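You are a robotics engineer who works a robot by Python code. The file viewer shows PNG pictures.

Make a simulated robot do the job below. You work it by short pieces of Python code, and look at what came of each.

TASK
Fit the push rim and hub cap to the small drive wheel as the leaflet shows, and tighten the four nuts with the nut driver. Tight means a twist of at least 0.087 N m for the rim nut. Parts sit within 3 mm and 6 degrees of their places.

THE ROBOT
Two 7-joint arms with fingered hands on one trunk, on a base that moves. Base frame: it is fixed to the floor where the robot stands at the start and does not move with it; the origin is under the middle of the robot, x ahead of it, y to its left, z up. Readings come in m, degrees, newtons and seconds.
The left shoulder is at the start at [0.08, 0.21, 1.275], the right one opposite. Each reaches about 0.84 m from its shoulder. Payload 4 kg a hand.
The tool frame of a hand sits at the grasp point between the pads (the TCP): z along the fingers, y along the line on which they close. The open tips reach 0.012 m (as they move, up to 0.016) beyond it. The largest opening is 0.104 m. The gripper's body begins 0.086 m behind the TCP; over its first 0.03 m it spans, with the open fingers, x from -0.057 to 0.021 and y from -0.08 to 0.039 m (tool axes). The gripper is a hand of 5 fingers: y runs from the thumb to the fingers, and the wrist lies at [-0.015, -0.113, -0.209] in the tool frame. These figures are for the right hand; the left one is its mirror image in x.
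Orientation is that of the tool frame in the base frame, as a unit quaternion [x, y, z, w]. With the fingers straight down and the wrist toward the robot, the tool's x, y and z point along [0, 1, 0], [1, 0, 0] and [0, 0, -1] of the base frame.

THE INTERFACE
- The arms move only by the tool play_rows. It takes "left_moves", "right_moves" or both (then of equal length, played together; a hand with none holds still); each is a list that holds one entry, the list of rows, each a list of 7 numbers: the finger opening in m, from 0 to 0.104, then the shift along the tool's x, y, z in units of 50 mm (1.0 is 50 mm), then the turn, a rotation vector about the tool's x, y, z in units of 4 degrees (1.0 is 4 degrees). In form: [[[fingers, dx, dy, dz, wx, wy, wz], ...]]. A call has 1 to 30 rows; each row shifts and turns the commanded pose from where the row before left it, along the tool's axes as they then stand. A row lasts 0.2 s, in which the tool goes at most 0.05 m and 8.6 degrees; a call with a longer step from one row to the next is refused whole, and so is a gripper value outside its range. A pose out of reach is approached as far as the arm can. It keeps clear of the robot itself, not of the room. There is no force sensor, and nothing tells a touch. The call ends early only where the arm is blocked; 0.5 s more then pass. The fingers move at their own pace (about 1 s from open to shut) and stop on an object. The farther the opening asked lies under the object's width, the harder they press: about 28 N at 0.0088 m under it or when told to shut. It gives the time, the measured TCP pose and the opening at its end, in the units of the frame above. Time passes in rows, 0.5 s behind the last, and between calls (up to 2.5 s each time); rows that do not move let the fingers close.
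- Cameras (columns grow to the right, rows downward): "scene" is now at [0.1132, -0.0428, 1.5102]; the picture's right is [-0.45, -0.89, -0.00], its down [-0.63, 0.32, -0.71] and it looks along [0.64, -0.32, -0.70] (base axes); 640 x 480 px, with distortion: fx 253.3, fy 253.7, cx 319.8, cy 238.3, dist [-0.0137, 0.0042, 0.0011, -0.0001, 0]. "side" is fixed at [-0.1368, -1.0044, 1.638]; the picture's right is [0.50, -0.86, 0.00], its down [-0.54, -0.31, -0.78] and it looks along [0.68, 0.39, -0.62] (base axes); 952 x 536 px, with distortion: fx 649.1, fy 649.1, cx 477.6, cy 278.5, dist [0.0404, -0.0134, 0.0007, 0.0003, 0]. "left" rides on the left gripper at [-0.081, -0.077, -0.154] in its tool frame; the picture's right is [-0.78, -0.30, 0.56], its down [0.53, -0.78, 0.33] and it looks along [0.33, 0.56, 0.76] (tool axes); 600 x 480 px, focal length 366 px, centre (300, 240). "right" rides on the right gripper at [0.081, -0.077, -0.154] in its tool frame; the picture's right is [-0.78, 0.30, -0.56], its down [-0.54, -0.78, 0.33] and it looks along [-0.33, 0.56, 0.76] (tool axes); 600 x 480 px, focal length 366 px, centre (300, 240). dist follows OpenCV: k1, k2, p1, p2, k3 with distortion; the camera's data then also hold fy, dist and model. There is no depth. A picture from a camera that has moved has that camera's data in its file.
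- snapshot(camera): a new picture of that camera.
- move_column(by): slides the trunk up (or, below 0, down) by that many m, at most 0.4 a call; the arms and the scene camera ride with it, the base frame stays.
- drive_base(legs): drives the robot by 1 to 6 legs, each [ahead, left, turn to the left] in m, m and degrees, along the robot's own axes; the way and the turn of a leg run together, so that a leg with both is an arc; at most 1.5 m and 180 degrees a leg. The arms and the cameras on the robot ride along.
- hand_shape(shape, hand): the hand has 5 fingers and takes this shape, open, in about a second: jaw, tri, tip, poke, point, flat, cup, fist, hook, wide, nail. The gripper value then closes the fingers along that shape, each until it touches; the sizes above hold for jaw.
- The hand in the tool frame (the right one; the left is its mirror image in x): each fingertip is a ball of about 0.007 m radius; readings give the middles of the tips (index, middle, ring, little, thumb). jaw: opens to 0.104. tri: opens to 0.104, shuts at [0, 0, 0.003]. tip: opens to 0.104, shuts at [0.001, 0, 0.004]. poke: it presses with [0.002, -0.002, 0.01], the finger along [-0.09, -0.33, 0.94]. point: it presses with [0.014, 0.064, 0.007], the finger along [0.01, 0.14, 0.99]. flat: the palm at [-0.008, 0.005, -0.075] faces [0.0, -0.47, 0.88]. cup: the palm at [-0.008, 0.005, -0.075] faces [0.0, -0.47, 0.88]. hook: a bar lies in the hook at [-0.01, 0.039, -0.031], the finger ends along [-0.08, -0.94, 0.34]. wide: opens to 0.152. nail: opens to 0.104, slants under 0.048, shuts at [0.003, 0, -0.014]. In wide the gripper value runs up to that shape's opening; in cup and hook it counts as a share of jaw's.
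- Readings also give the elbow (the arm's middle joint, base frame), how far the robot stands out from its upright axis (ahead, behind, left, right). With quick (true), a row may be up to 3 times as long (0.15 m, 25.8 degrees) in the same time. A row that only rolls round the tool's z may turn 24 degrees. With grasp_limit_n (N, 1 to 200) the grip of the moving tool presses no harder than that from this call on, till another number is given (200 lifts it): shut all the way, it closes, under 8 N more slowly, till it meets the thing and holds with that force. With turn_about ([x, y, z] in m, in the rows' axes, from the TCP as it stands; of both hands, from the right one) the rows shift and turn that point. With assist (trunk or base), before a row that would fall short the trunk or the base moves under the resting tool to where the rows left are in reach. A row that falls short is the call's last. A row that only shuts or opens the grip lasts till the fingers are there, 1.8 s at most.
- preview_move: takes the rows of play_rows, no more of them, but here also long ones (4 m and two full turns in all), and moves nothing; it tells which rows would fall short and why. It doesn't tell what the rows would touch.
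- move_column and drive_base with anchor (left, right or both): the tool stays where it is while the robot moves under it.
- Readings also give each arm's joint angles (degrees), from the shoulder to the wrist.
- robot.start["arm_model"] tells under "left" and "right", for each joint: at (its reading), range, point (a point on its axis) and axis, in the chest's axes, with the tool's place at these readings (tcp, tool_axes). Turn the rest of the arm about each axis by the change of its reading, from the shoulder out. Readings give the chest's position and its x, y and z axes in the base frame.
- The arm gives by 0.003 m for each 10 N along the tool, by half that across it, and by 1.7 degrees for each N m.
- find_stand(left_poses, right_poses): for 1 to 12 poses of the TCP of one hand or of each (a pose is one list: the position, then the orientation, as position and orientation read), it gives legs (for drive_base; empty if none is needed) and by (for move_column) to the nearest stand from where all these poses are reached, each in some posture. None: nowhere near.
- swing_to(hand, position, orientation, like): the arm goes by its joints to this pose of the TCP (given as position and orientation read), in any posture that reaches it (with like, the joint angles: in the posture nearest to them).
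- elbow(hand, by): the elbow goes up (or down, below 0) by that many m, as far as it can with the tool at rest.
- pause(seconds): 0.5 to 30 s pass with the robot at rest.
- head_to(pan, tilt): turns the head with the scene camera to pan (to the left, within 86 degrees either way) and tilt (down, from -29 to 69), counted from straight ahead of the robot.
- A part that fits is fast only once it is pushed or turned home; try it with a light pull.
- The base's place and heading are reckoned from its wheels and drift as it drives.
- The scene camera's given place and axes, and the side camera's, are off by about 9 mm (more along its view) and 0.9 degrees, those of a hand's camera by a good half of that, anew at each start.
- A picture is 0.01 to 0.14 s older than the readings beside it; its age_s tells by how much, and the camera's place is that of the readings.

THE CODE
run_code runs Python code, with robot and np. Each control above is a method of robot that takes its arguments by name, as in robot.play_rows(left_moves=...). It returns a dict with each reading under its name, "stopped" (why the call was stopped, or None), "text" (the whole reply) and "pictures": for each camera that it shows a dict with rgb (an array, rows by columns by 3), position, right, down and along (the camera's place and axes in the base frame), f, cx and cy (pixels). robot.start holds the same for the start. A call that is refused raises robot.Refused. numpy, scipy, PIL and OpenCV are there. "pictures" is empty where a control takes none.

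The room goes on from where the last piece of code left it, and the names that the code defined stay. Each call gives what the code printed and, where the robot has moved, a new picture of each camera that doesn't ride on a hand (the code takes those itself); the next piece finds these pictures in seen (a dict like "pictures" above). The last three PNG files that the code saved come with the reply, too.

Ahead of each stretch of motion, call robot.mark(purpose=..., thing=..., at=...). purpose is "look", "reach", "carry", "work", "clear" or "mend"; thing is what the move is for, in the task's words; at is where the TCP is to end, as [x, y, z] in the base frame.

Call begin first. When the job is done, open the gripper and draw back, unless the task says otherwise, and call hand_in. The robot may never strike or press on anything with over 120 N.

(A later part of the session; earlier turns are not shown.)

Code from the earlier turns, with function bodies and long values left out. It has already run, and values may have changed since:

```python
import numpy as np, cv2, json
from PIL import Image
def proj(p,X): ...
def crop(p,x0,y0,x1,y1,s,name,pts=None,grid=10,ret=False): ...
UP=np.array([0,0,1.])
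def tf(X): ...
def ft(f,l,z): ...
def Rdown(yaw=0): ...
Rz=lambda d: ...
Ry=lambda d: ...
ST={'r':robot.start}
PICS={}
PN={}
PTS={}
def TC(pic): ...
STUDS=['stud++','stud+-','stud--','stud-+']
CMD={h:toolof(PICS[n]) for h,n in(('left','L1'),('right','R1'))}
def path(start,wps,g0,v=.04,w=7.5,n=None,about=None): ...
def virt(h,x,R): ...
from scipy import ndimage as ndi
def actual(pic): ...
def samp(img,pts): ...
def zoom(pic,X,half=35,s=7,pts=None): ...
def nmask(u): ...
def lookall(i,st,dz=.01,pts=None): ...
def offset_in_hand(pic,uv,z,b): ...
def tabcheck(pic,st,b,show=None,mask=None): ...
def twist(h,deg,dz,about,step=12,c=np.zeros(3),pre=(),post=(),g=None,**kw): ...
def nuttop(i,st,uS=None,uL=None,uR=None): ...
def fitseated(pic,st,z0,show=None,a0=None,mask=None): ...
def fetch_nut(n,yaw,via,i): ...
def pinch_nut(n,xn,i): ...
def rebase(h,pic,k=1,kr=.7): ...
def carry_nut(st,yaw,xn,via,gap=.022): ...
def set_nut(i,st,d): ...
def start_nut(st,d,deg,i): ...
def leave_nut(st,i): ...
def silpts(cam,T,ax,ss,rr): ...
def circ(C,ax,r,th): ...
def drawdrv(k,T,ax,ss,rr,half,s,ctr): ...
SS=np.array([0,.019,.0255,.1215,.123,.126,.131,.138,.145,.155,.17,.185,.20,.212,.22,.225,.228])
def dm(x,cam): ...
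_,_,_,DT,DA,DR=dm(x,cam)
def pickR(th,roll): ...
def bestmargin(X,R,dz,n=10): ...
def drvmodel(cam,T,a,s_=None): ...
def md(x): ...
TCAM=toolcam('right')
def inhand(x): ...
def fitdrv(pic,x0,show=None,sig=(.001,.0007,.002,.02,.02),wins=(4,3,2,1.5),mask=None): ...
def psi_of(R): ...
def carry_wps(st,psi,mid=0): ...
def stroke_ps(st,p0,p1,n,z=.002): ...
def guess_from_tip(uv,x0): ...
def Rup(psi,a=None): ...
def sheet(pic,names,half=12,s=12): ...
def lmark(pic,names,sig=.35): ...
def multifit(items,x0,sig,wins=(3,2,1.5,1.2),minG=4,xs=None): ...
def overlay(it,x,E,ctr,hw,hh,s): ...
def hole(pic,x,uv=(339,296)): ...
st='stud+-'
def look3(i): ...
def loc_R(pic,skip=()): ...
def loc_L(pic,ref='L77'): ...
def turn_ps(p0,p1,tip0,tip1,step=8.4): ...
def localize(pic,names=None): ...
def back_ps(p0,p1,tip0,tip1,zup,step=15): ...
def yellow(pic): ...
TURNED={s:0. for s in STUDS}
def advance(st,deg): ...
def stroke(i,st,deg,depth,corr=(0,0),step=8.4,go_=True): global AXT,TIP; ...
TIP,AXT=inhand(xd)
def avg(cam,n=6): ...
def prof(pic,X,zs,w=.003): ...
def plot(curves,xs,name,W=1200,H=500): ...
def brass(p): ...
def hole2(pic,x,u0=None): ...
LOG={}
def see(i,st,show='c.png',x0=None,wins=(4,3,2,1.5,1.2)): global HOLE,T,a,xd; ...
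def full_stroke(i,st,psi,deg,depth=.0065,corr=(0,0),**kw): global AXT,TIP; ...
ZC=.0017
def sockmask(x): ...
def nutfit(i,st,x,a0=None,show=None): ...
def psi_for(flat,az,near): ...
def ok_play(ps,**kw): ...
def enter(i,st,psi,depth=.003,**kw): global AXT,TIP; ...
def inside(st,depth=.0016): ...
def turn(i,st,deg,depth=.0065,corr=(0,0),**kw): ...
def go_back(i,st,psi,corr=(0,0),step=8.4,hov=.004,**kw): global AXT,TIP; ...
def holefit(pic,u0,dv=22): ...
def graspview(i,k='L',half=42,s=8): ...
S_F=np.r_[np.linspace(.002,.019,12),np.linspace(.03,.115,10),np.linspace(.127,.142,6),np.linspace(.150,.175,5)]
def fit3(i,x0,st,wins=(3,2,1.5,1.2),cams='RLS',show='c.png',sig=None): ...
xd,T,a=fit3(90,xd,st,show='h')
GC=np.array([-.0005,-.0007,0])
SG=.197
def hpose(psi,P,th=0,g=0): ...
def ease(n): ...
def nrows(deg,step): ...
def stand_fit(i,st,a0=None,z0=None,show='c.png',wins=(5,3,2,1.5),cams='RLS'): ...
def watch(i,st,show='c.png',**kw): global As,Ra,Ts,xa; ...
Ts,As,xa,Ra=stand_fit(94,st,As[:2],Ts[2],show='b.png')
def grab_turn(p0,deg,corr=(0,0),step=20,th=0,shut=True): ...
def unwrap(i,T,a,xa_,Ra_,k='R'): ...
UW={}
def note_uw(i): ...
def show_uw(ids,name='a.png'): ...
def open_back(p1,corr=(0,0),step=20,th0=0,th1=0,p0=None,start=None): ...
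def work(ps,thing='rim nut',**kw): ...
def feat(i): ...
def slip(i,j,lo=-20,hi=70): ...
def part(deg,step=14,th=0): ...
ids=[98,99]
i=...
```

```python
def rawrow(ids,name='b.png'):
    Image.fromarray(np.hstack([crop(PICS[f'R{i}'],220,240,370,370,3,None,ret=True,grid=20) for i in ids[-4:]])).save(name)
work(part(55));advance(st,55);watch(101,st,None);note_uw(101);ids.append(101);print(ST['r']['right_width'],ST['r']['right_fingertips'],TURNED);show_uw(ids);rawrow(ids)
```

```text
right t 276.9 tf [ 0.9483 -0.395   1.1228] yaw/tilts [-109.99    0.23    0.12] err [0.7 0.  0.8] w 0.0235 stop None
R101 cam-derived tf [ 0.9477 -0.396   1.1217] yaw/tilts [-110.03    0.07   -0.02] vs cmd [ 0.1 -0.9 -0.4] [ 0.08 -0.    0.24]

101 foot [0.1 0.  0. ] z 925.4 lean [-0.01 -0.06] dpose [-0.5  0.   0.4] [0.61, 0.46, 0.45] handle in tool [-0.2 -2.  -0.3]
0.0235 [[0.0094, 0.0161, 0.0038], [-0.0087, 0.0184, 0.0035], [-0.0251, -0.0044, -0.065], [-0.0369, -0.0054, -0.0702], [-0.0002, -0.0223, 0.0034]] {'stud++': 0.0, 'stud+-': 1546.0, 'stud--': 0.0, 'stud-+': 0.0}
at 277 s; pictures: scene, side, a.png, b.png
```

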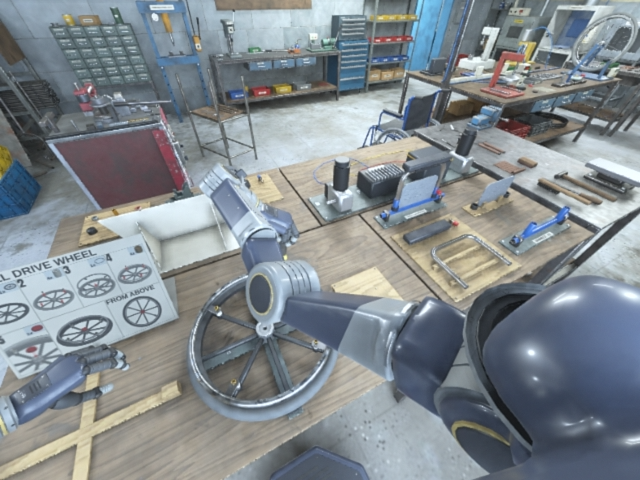

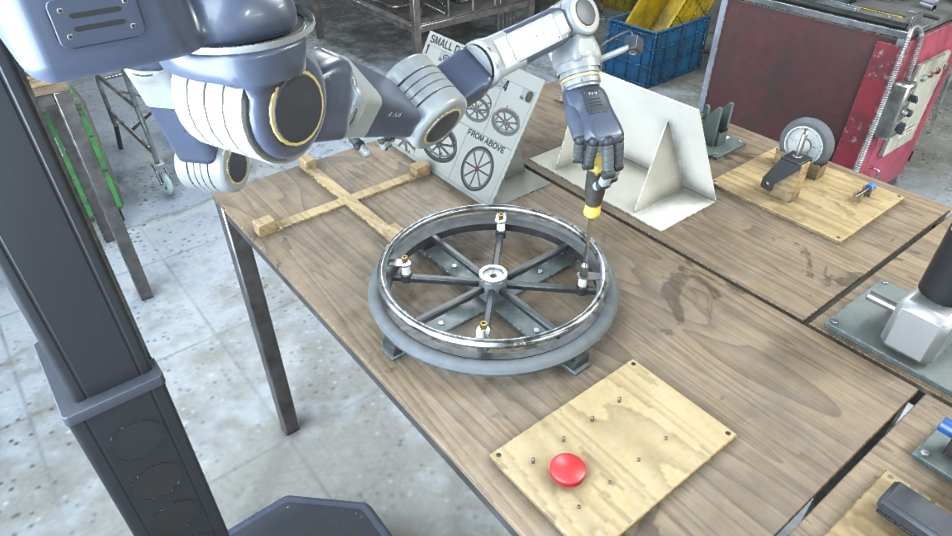

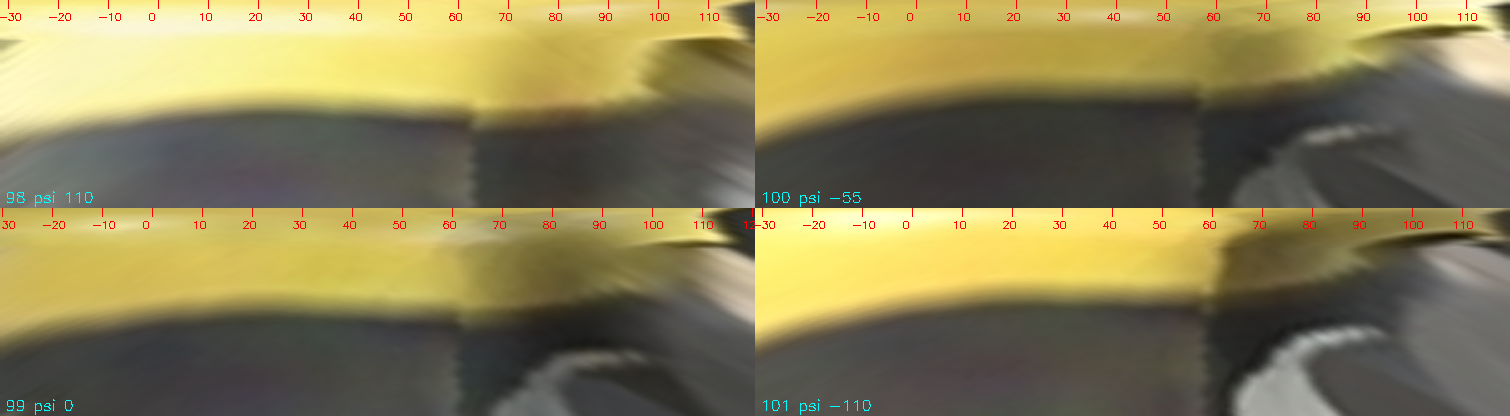

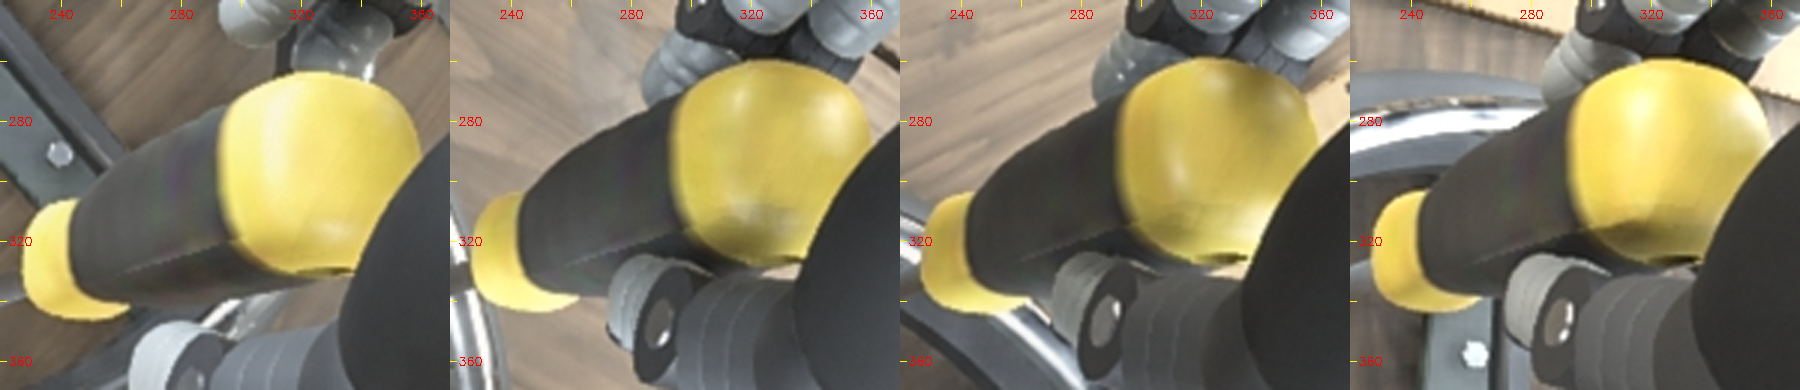

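```python
CMD['right']=(xa,Ra);Ts[2]=.9255
work(open_back(110,(-.0005,0)));watch(102,st,None);note_uw(102);ids=[102]
if np.linalg.norm(As[:2])<.02:
    work(grab_turn(110,75,(0,0),step=16));advance(st,70);watch(103,st,None);note_uw(103);ids.append(103);print(slip(102,103),ST['r']['right_width']);show_uw(ids);rawrow(ids)
```

```text
right t 281.8 tf [ 0.9491 -0.3927  1.1216] yaw/tilts [109.7   -0.15   0.07] err [ 2.6  0.6 -0.9] w 0.051 stop None
R102 cam-derived tf [ 0.9468 -0.3932  1.1224] yaw/tilts [109.72  -0.17   0.14] vs cmd [ 0.3  0.  -0.1] [ 0.11  0.19 -0.28]
n-+ [ 0.4 -0.7] hub [ 0.4 -0.8] 
R102 loc [ 0.1 -0.6 -0.5] [-0.02 -0.    0.  ] cost 0.4 2
102 foot [-0.4  0.   0.3] z 925.8 lean [0.1  0.18] dpose [-0.1 -0.1 -0.3] [0.71, 0.5, 0.41] handle in tool [-0.8  0.5 -1.1]
right t 284.7 tf [ 0.9479 -0.39    1.1229] yaw/tilts [35.04 -0.29 -0.15] err [0.4 2.9 0.1] w 0.0207 stop None
R103 cam-derived tf [ 0.9467 -0.3912  1.1234] yaw/tilts [35.07 -0.26 -0.12] vs cmd [-0.9  1.8  0.6] [ 0.05 -0.28  0.07]
n++ [ 1.1 -0.5] 
R103 loc [-0.8  0.2 -0.3] [0.   0.02 0.01] cost 0.4 1
103 foot [-0.3  0.1 -0.2] z 925.6 lean [-0.3   0.22] dpose [-0.4 -0.2 -0.2] [0.42, 0.46, 0.43] handle in tool [-1.7 -0.1  0.3]
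(20, 0.87) 0.0207
at 285 s; pictures: scene, side, a.png, b.png
```

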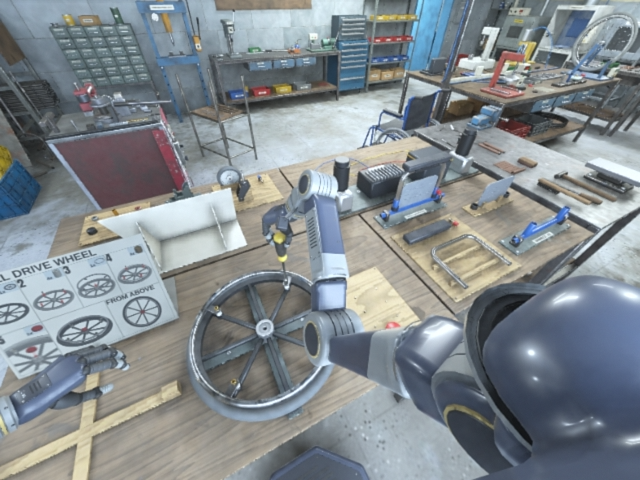

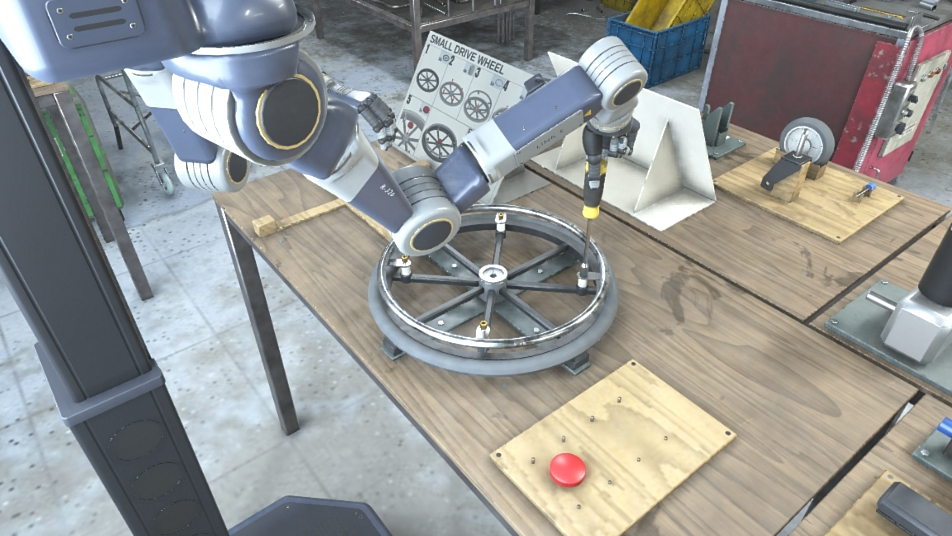

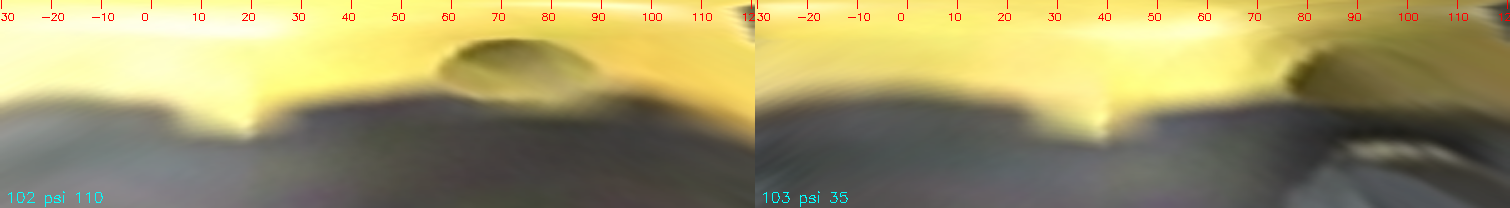

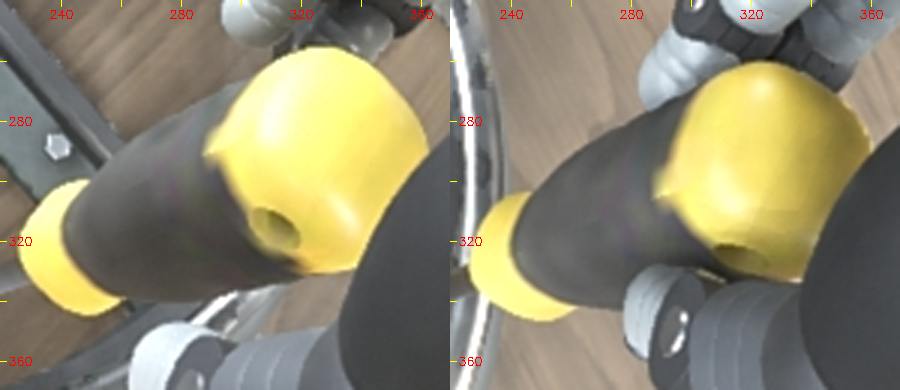

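```python
for i in(95,97,99,100,101,102,103):
    r_=PICS[f'R{i}']['read'];print(i,r_['t'],r_['right_width'],(np.array(r_['right_fingertips'])[[0,1,4]]*1e3).round(1).tolist())
Image.fromarray(np.hstack([crop(PICS[f'R{i}'],255,215,375,385,4,None,ret=True,grid=10) for i in(95,101,103)])).save('b.png')
print(ST['r']['text'][-1400:-500])
```

```text
95 255.9 0.0252 [[9.0, 17.8, 3.8], [-8.7, 18.1, 3.9], [-0.2, -23.1, 3.3]]
97 264.4 0.0257 [[9.1, 18.7, 3.1], [-8.9, 18.8, 4.8], [1.4, -22.6, 3.3]]
99 272.6 0.0235 [[9.4, 16.1, 3.8], [-9.3, 19.1, 4.2], [0.9, -22.8, 2.7]]
100 274.9 0.0235 [[9.4, 16.1, 3.8], [-8.7, 18.4, 3.5], [1.3, -22.1, 3.4]]
101 276.9 0.0235 [[9.4, 16.1, 3.8], [-8.7, 18.4, 3.5], [-0.2, -22.3, 3.4]]
102 281.8 0.051 [[8.6, 32.6, 4.1], [-9.2, 33.0, 3.8], [0.0, -34.0, 2.8]]
103 284.7 0.0207 [[10.6, 15.8, 4.2], [-7.2, 17.6, 4.4], [-3.1, -22.2, 3.5]]
t: 284.7
left_position: [0.7636, -0.2374, 1.0479]
left_orientation: [0.966, 0.057, 0.014, 0.252]
left_width: 0.0351
left_shape: jaw
left_fingertips: [[-0.0062, 0.0255, 0.0035], [0.0109, 0.024, 0.0036], [0.0268, 0.0245, -0.0004], [0.0426, 0.0282, -0.0119], [0.0001, -0.025, 0.0032]]
left_joint angles: [36.7, 21.1, 3.0, 76.3, 66.2, -104.1, -88.1]
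left_elbow: [0.4772, -0.1321, 1.1186]
right_position: [0.7513, -0.6973, 1.1229]
right_orientation: [0.612, 0.791, 0.002, 0.002]
right_width: 0.0207
right_shape: tri
right_fingertips: [[0.0106, 0.0158, 0.0042], [-0.0072, 0.0176, 0.0044], [-0.0257, -0.0059, -0.0654], [-0.036, -0.00
at 285 s; pictures: b.png
```

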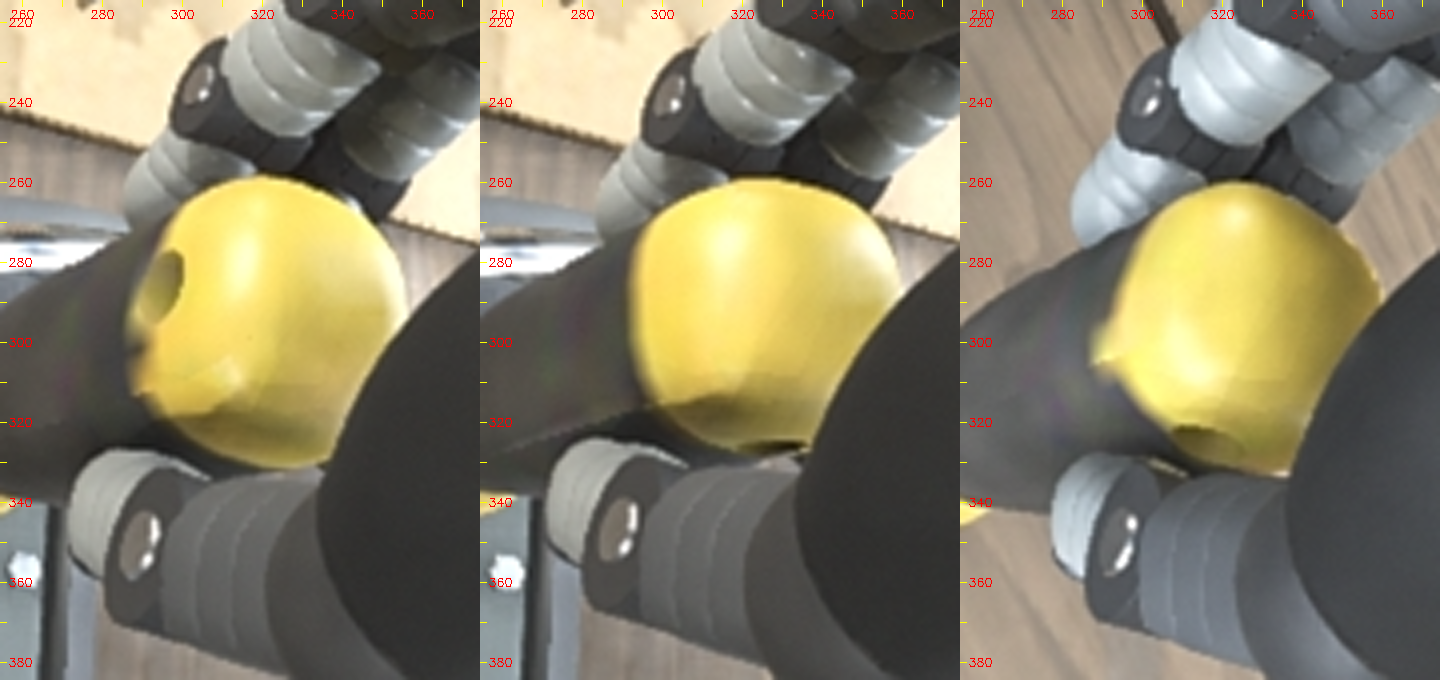

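```python
TURNED[st]-=20;PTS['n+-'][2]+=.00006;print(TURNED,PTS['n+-'][2])
CMD['right']=(xa,Ra);p0=psi_of(Ra);gc=Ra.T@(Ts+As*SG-xa);P0=xa+Ra@gc;Pv=np.r_[PTS['n+-'][:2],P0[2]]
ps=[(lambda R:(Pv+[0,0,z]-R@gc,R,0))(Rdown(p0+dp)) for dp,z in((7,0),(14,0),(15,.005),(15,.014),(15,.028),(15,.040),(15,.046))]
robot.mark(purpose='clear',thing='rim nut',at=ps[-1][0].tolist());ok_play(ps,grasp_limit_n=20)
AX0=np.array([0,0,1.]);XP=np.array([1.,0,0])
def inhand(x):
    a=AX0+x[3]*XP+x[4]*np.array([0,1.,0]);a/=np.linalg.norm(a);G=x[0]*XP+[0,x[1],0]+x[2]*AX0
    return G+a*SG,a
S_R=np.r_[np.linspace(.002,.019,10),np.linspace(.04,.085,8),np.linspace(.128,.16,8)]
def fit3(i,x0,st,wins=(3,2,1.5,1.2),cams='RLS',show='c.png',sig=None):
    xa,Ra=actual(f'R{i}');sp=.0004 if f'R{i}' in PN else .001
    def W(x): T,a=inhand(x[:5]);return xa+x[5:8]+Ra@T,-Ra@a
    items=[]
    for k in cams:
        if k=='R': items.append((PICS[f'R{i}']['rgb'],TCAM,lambda x:(lambda T,a:drvmodel(TCAM,T,-a,S_R))(*inhand(x[:5])),lambda u:u[:,0]<262,1))
        else: cam=TC(f'{k}{i}');items.append((cam['rgb'],cam,lambda x,cam=cam:drvmodel(cam,*W(x),S_F),None,.6))
    pr=np.r_[-.001,-.0006,x0[2:],0,0,0]
    x,sd,rm,E=multifit(items,pr,np.r_[.001,.0007,.001,.03,.03,[sp]*3],wins,xs=np.r_[x0,0,0,0])
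    T,a=W(x);print(i,'grasp',np.round(x[:3]*1e3,1),'tilt',np.round(np.degrees(x[3:5]),2),'dpose',np.round(tf(x[5:])*1e3,1),'tip-nut',np.round(tf(T-PTS['n'+st[4:]])*1e3,2),'lean',np.round(np.degrees(tf(a)[:2]),2),[r[0] for r in rm])
    if show:
        ims=[overlay(it,x,e,inhand(x[:5])[0]-inhand(x[:5])[1]*.012 if k=='R' else T+a*.006,*( (35,35,8) if k=='R' else ((28,28,10) if k=='L' and st=='stud-+' else (20,20,14)))) for k,it,e in zip(cams,items,E)]
        Image.fromarray(np.hstack(ims)).save(show)
    return x[:5],T,a
def see(i,st,show='c.png',x0=None,wins=(5,3,2,1.5,1.2),cams='RLS'):
    global xd,T,a
    look3(i);loc_R(f'R{i}',['n'+st[4:]]);loc_L(f'L{i}')
    xd,T,a=fit3(i,xd if x0 is None else x0,st,show=show,wins=wins,cams=cams)
    print('psi %.1f'%psi_of(actual(f'R{i}')[1]),np.round(ST['r']['right_joint angles']),ST['r']['right_width'],(np.array(ST['r']['right_fingertips'])[[0,1,4],0]*1e3).round(1));LOG[i]=dict(xd=xd.copy(),T=T,a=a,st=st)
see(104,st,x0=np.array([-.001,-.0006,.001,0,0]))
N=PTS['n+-']
Image.fromarray(np.vstack([np.hstack([zoom(k+str(i),N-[0,0,.006],h_,s_,[N,N-[0,0,.0104]]) for k,h_,s_ in(('R',20,12),('L',12,20),('S',12,20))]) for i in(87,104)])).save('a.png')
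zs=np.arange(.916,.942,.00025)
plot([(k,brass(prof(k,N,zs))) for k in('L77','L87','L104','S72','S87','S104')],zs*1e3,'b.png')
```

```text
{'stud++': 0.0, 'stud+-': 1596.0, 'stud--': 0.0, 'stud-+': 0.0} 0.9339131409465476
right t 286.4 tf [ 0.9473 -0.3929  1.1672] yaw/tilts [50.24  0.36  0.06] err [ 0.9 -0.4 -1.7] w 0.0178 stop None
R104 cam-derived tf [ 0.9474 -0.3947  1.169 ] yaw/tilts [50.15  0.17 -0.04] vs cmd [ 1.  -2.1  0.1] [-0.16  0.08  0.08]
n++ [0.3 1. ] hub [0.5 1. ] 
R104 loc [0.  0.7 0.4] [ 0.02 -0.    0.01] cost 0.4 2
104 grasp [ 0.1 -0.8  0.9] tilt [0.15 0.16] dpose [-0.8  0.5 -0.3] tip-nut [-1.89  0.08 37.31] lean [ 0.03 -0.07] [0.43, 0.48, 0.53]
psi 50.2 [  -7.   55.   26.   69.   11. -102.  -58.] 0.0178 [11.  -7.1  2.7]
at 286 s; pictures: scene, side, c.png, a.png, b.png
```

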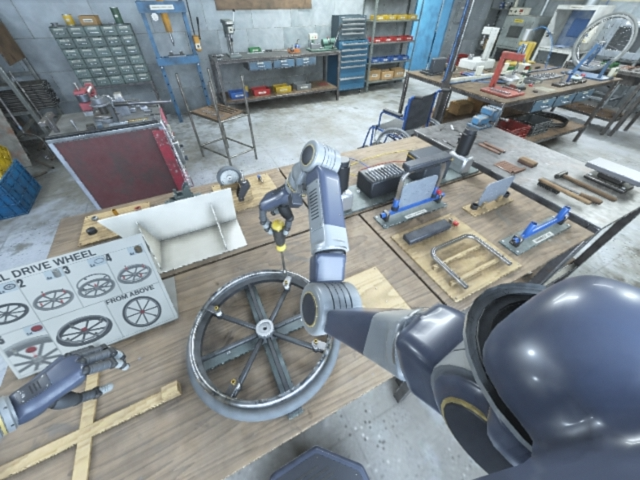

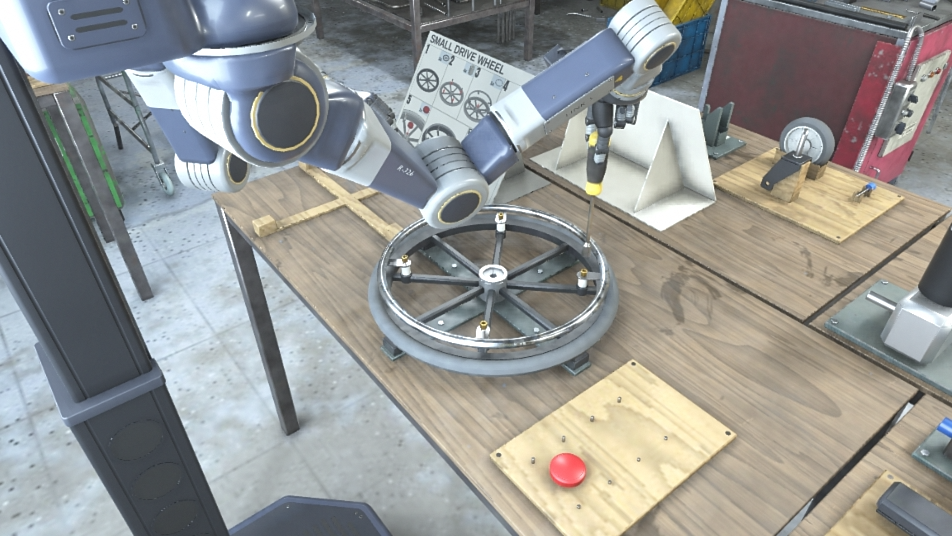

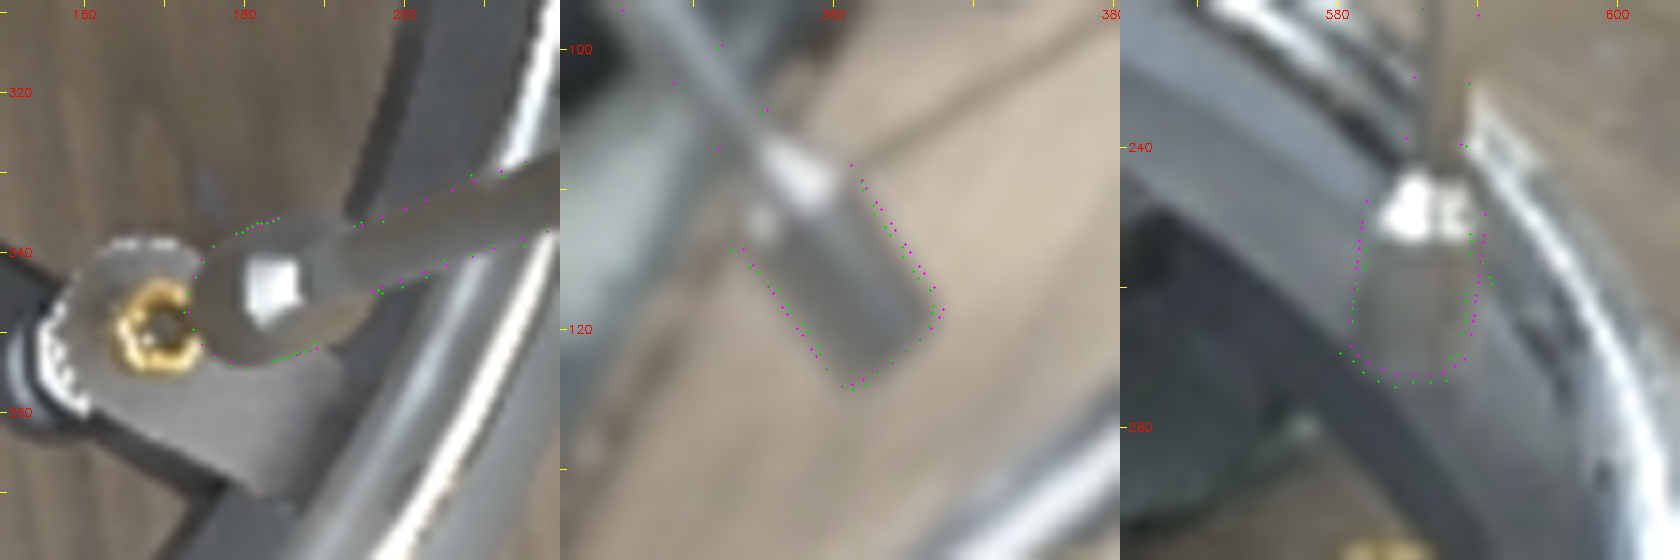

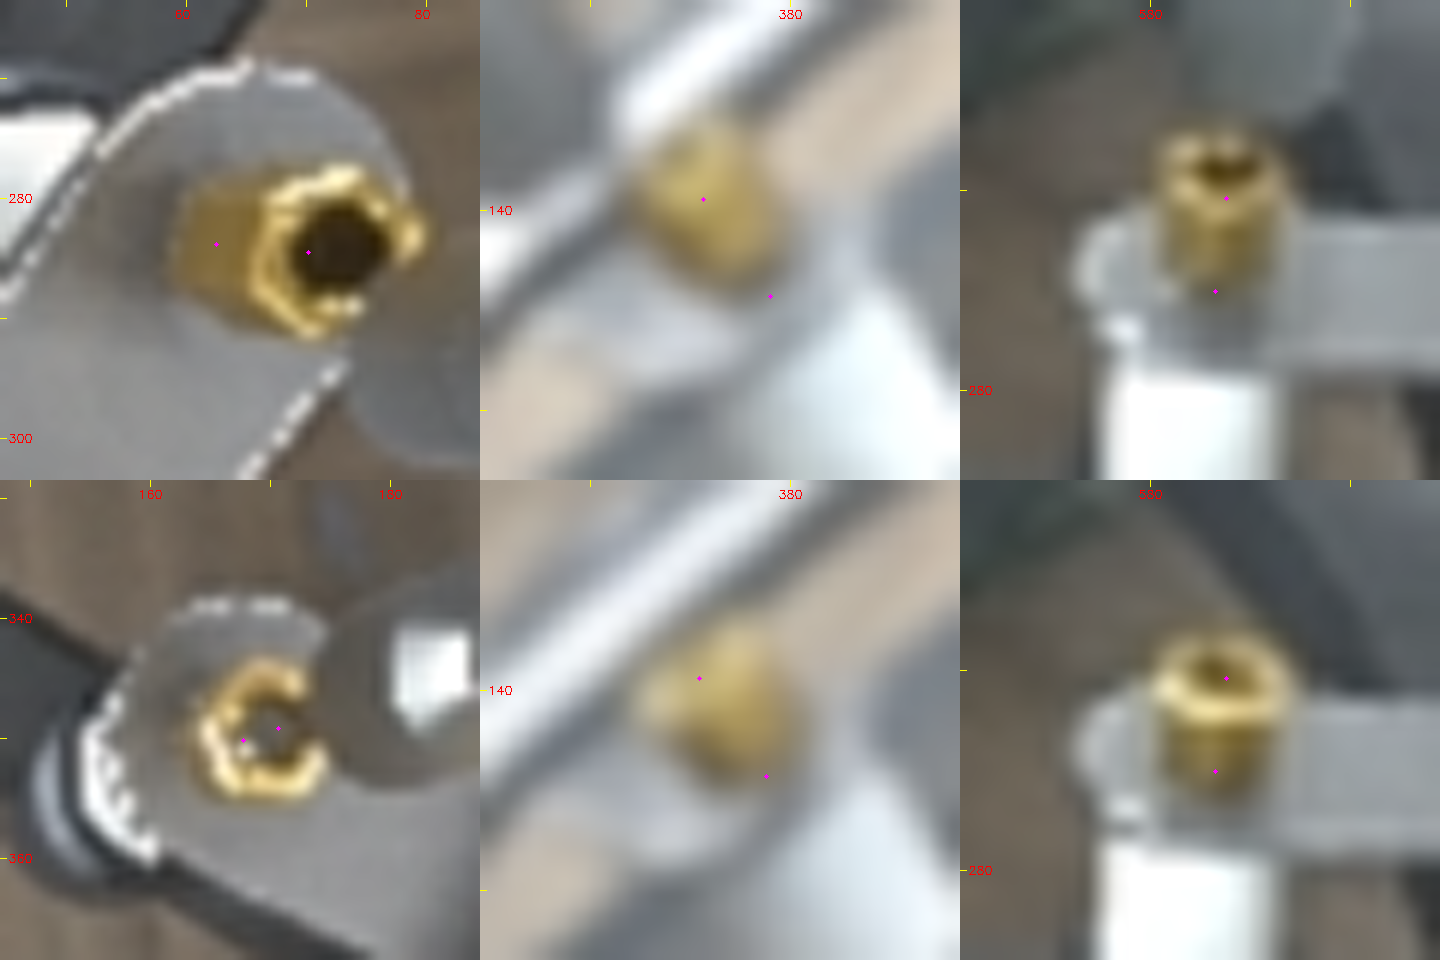

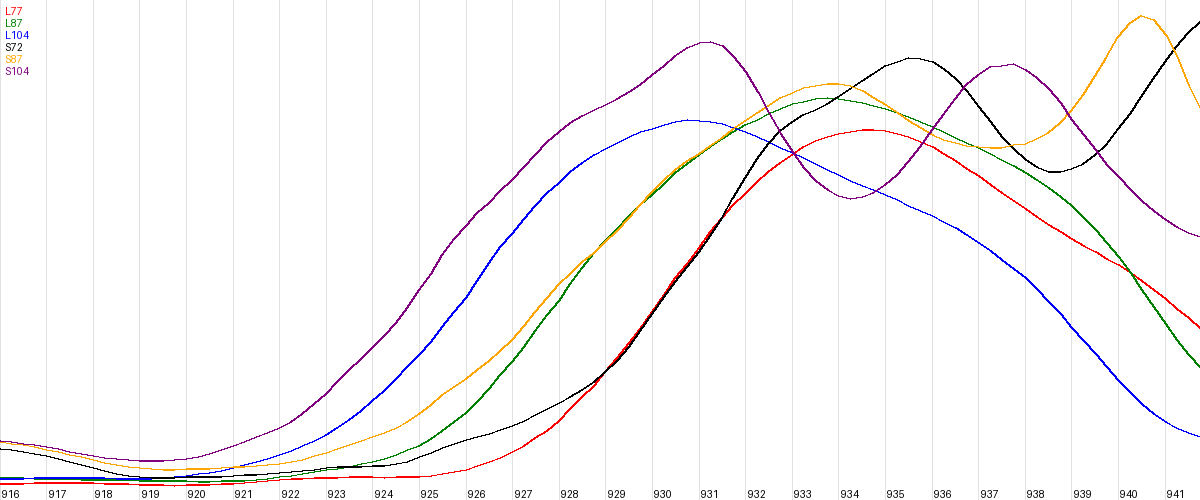

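```python
xa,Ra=actual('R104');Ts,As=T,a;xa=T-Ra@inhand(xd)[0];note_uw(104);show_uw([102,103,104]);print(slip(104,103))
nutfit(104,st,xd,show='b.png')
for k in ['R%d'%i for i in list(range(43,57))+[61,62,68,69]]:
    if k in PICS: x_,R_=actual(k);print(k,PICS[k]['read']['t'],np.round(tf(x_),3),round(psi_of(R_),1),PICS[k]['read']['right_width'])
plot([(s_,brass(prof('S72',PTS['m'+s_[4:]],zs))) for s_ in STUDS],zs*1e3,'c.png')
```

```text
(18, 0.89)
104 nut side -0.01 dz 3.84 flat 3.3 +- 3.7 35 top z 937.8
R43 99.8 [ 0.795 -0.622  0.872] 4.9 0.0072
R44 102.8 [ 0.72  -0.392  0.966] 60.1 0.0072
R45 104.7 [ 0.719 -0.392  0.941] 60.2 0.006
R46 107.7 [ 0.719 -0.392  0.942] -29.7 0.0063
R47 111.5 [ 0.719 -0.393  0.942] -134.8 0.0073
R48 112.4 [ 0.718 -0.394  0.945] -134.8 0.0073
R49 114.1 [ 0.719 -0.392  0.978] -118.7 0.0229
R50 117.1 [ 0.882 -0.664  0.906] -30.4 0.0229
R51 118.6 [ 0.882 -0.664  0.872] -30.5 0.023
R52 119.9 [ 0.882 -0.663  0.872] -30.5 0.0031
R53 123.5 [ 0.948 -0.394  0.963] 61.9 0.0058
R54 124.7 [ 0.947 -0.394  0.943] 61.9 0.0058
R55 129.7 [ 0.949 -0.394  0.938] -108.0 0.0059
R56 131.9 [ 0.947 -0.393  0.975] -91.8 0.0217
R61 144.4 [ 0.95  -0.164  0.943] 88.1 0.0046
R62 148.8 [ 0.948 -0.163  0.942] -50.0 0.0045
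R68 162.5 [ 0.721 -0.163  0.941] 110.2 0.004
R69 166.8 [ 0.72  -0.162  0.941] 6.5 0.0043
at 286 s; pictures: a.png, b.png, c.png
```

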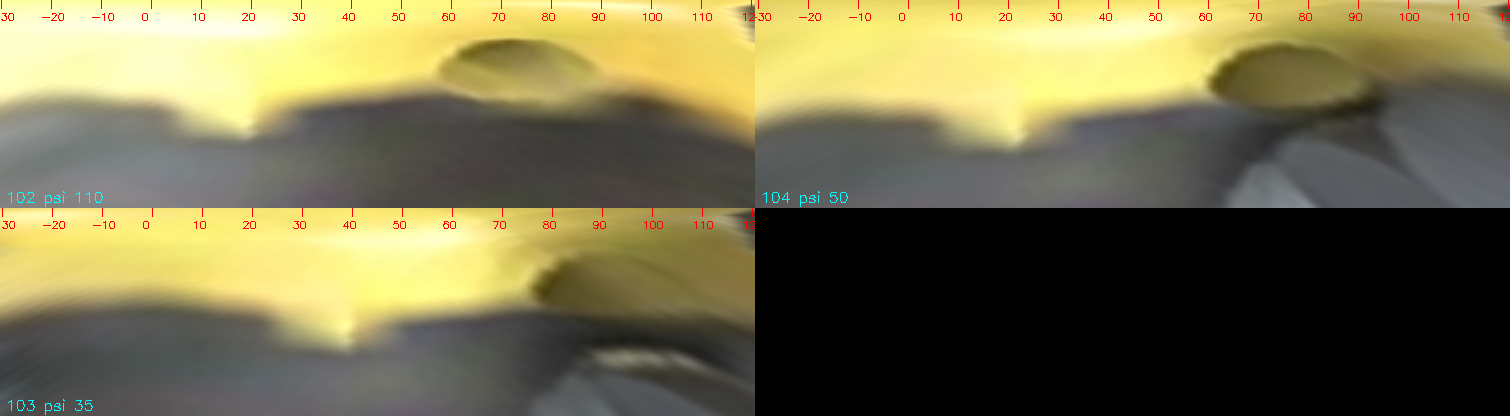

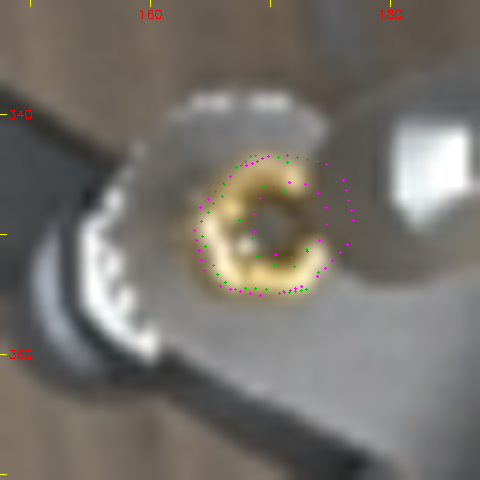

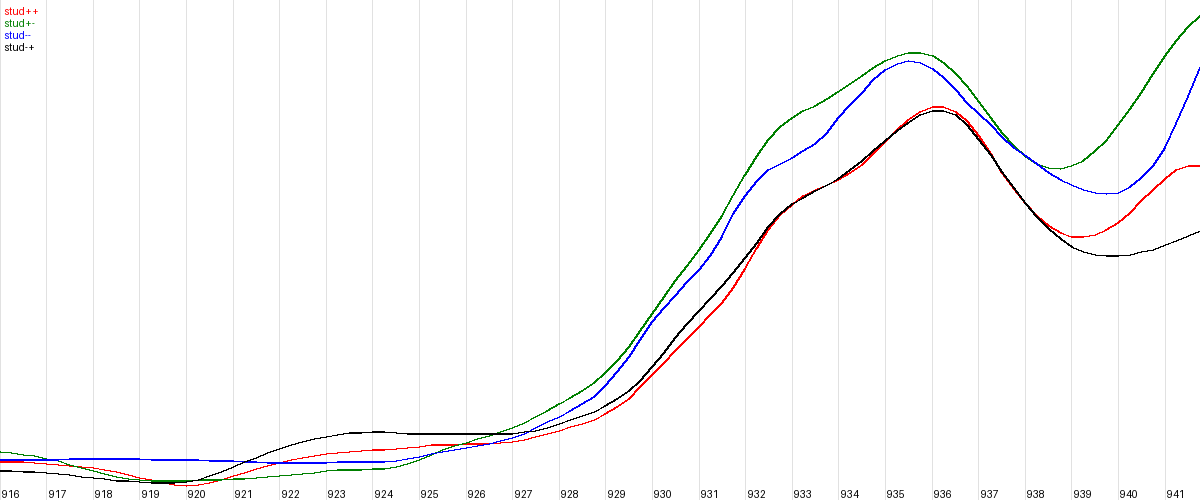

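```python
def hover(i,st,psi,hov=.004,via=(),corr=(0,0),**kw):
    global TIP,AXT
    N=PTS['n'+st[4:]]+[0,0,ZC];TIP,AXT=inhand(xd);Ra_=actual(f'R{i}')[1];CMD['right']=(T-Ra_@TIP,Ra_);R1=Rup(psi)
    wps=[(ft(*p)-Rup(y)@TIP,Rup(y),0) for p,y in via]+[(N+ft(corr[0],corr[1],z)-R1@TIP,R1,0) for z in(hov+.010,hov)]
    ps=path(CMD['right'],wps,0,about=TIP,**kw);return ps
ps=hover(104,st,56,v=.012);robot.mark(purpose='reach',thing='rim nut',at=ps[-1][0].tolist());ok_play(ps)
see(105,st,'a.png')
enter(105,st,56);see(106,st)
```

```text
right t 288.3 tf [ 0.9491 -0.393   1.1389] yaw/tilts [55.99  0.37  0.19] err [0.9 0.2 1.4] w 0.0177 stop None
R105 cam-derived tf [ 0.9493 -0.3931  1.1384] yaw/tilts [55.92  0.33  0.2 ] vs cmd [1.1 0.1 0.8] [ 0.05  0.31 -0.08]
n++ [-0.4  0.2] hub [-0.6 -0. ] 
R105 loc [ 0.3 -0.1  0.2] [ 0.   -0.01  0.  ] cost 0.2 2
105 grasp [ 1.3 -1.   1.6] tilt [-0.47  0.47] dpose [-0.4 -0.1 -0.2] tip-nut [1.25 0.1  5.89] lean [-0.39  0.15] [0.43, 0.52, 0.43]
psi 55.9 [  -6.   54.   26.   64.   14. -100.  -65.] 0.0177 [ 9.8 -7.4  0.9]
right t 289.5 tf [ 0.9497 -0.392   1.1345] yaw/tilts [55.99  0.29  0.54] err [0.4 1.7 3.3] w 0.0178 stop None
R106 cam-derived tf [ 0.9495 -0.3931  1.1336] yaw/tilts [55.85  0.17  0.59] vs cmd [0.3 0.6 2.4] [ 0.09 -0.07 -0.15]
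n++ [ 0.4 -0.4] hub [ 0.9 -1.2] 
R106 loc [-0.7 -0.5  0. ] [-0.01  0.01  0.01] cost 0.7 2
106 grasp [ 1.  -0.7  1.1] tilt [-0.56  0.3 ] dpose [-0.  -0.4  0.1] tip-nut [ 0.12 -0.9   1.71] lean [-0.01  0.1 ] [0.47, 0.51, 0.44]
psi 55.9 [  -6.   53.   26.   64.   14. -100.  -65.] 0.0178 [ 9.8 -7.4  0.9]
at 289 s; pictures: scene, side, a.png, c.png
```

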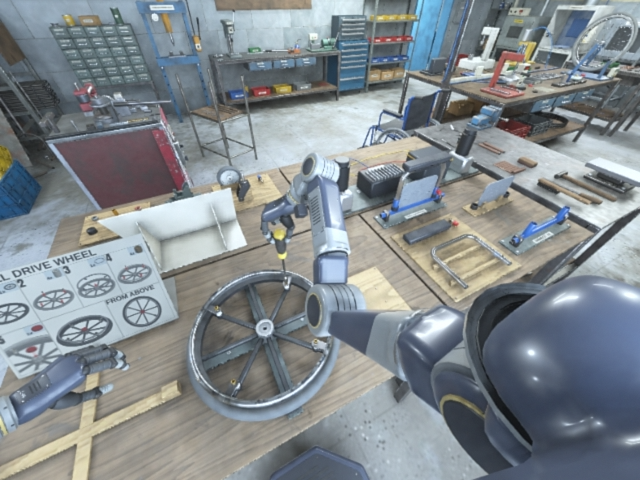

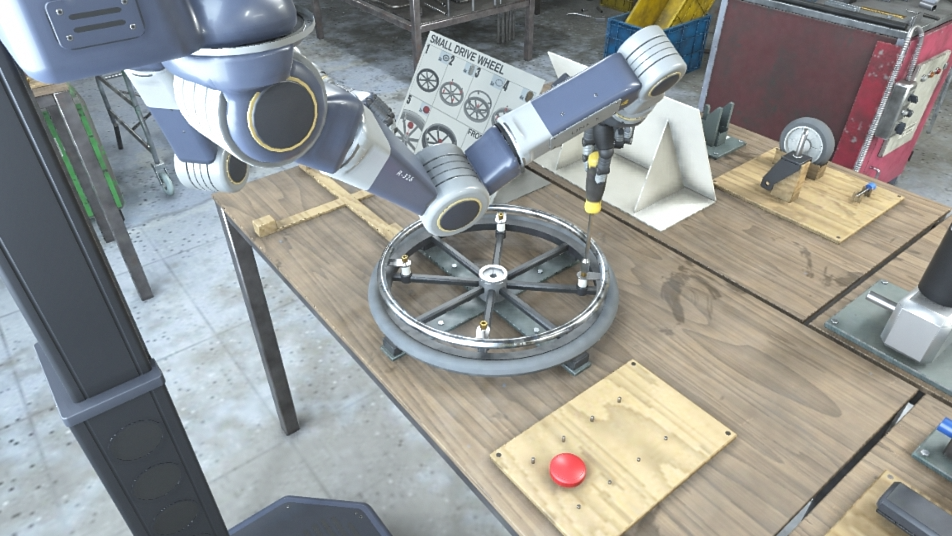

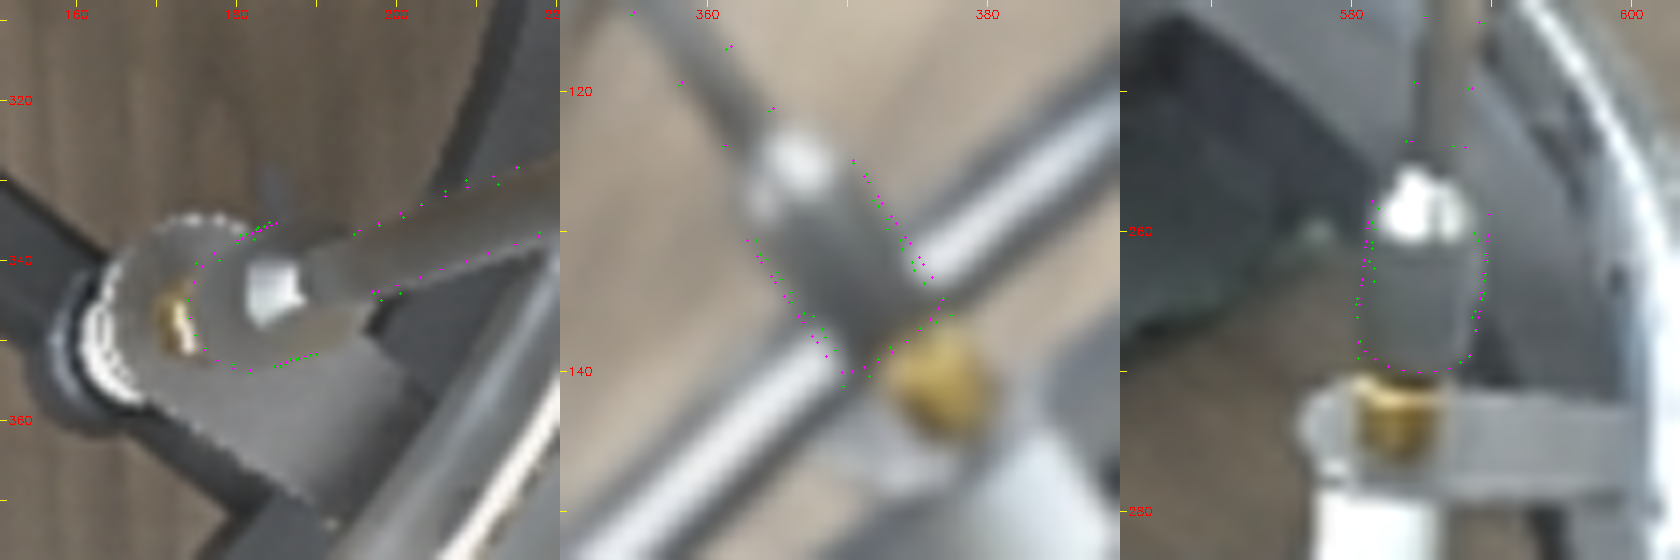

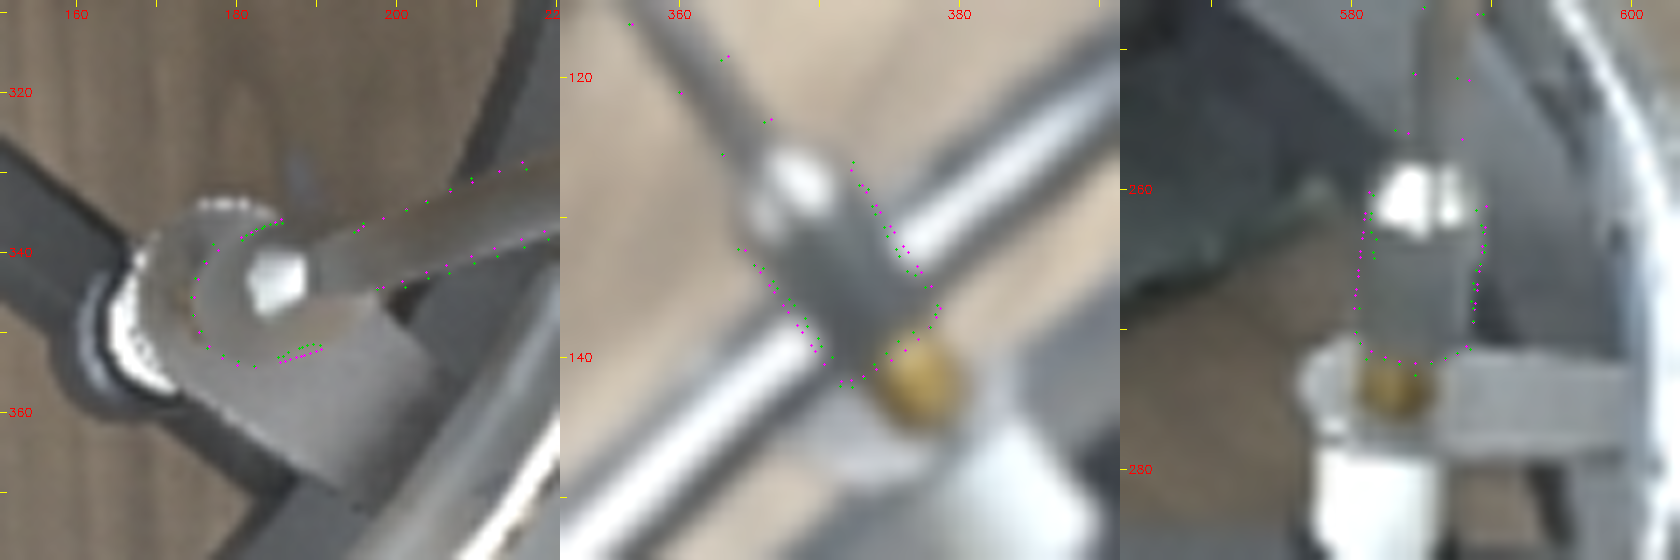

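```python
BIAS={s:np.zeros(3) for s in STUDS};BIAS['stud+-']=ft(.0001,.00035,0)
e=T-PTS['n+-']-BIAS[st];c=np.r_[-e[:2],0];x0,R0_=CMD['right'];R1=Rz(3)@R0_
robot.mark(purpose='mend',thing='nut driver',at=(x0+c).tolist())
ok_play([(x0+[0,0,.0042],R0_,0),(x0+c+[0,0,.0048],R1,0),(x0+c+[0,0,.003],R1,0),(x0+c,R1,0)]);see(107,st)
```

```text
right t 290.5 tf [ 0.9483 -0.391   1.1329] yaw/tilts [58.81  0.17  0.56] err [-1.   1.5  1.7] w 0.0178 stop None
R107 cam-derived tf [ 0.9488 -0.3914  1.1333] yaw/tilts [58.71  0.21  0.55] vs cmd [-0.5  1.   2.1] [ 0.03 -0.09 -0.29]
n++ [-0.3 -0.5] hub [-0.2 -0.9] 
R107 loc [-0.  -0.6  0.1] [-0.01 -0.   -0.  ] cost 0.4 2
107 grasp [ 0.4 -0.9  0.8] tilt [-0.05  0.07] dpose [-0.3 -0.2 -0. ] tip-nut [-1.49  0.64  1.64] lean [0.49 0.08] [0.49, 0.51, 0.39]
psi 58.7 [  -5.   54.   25.   62.   15. -101.  -67.] 0.0178 [ 9.8 -7.4  0.9]
at 291 s; pictures: scene, side, c.png
```

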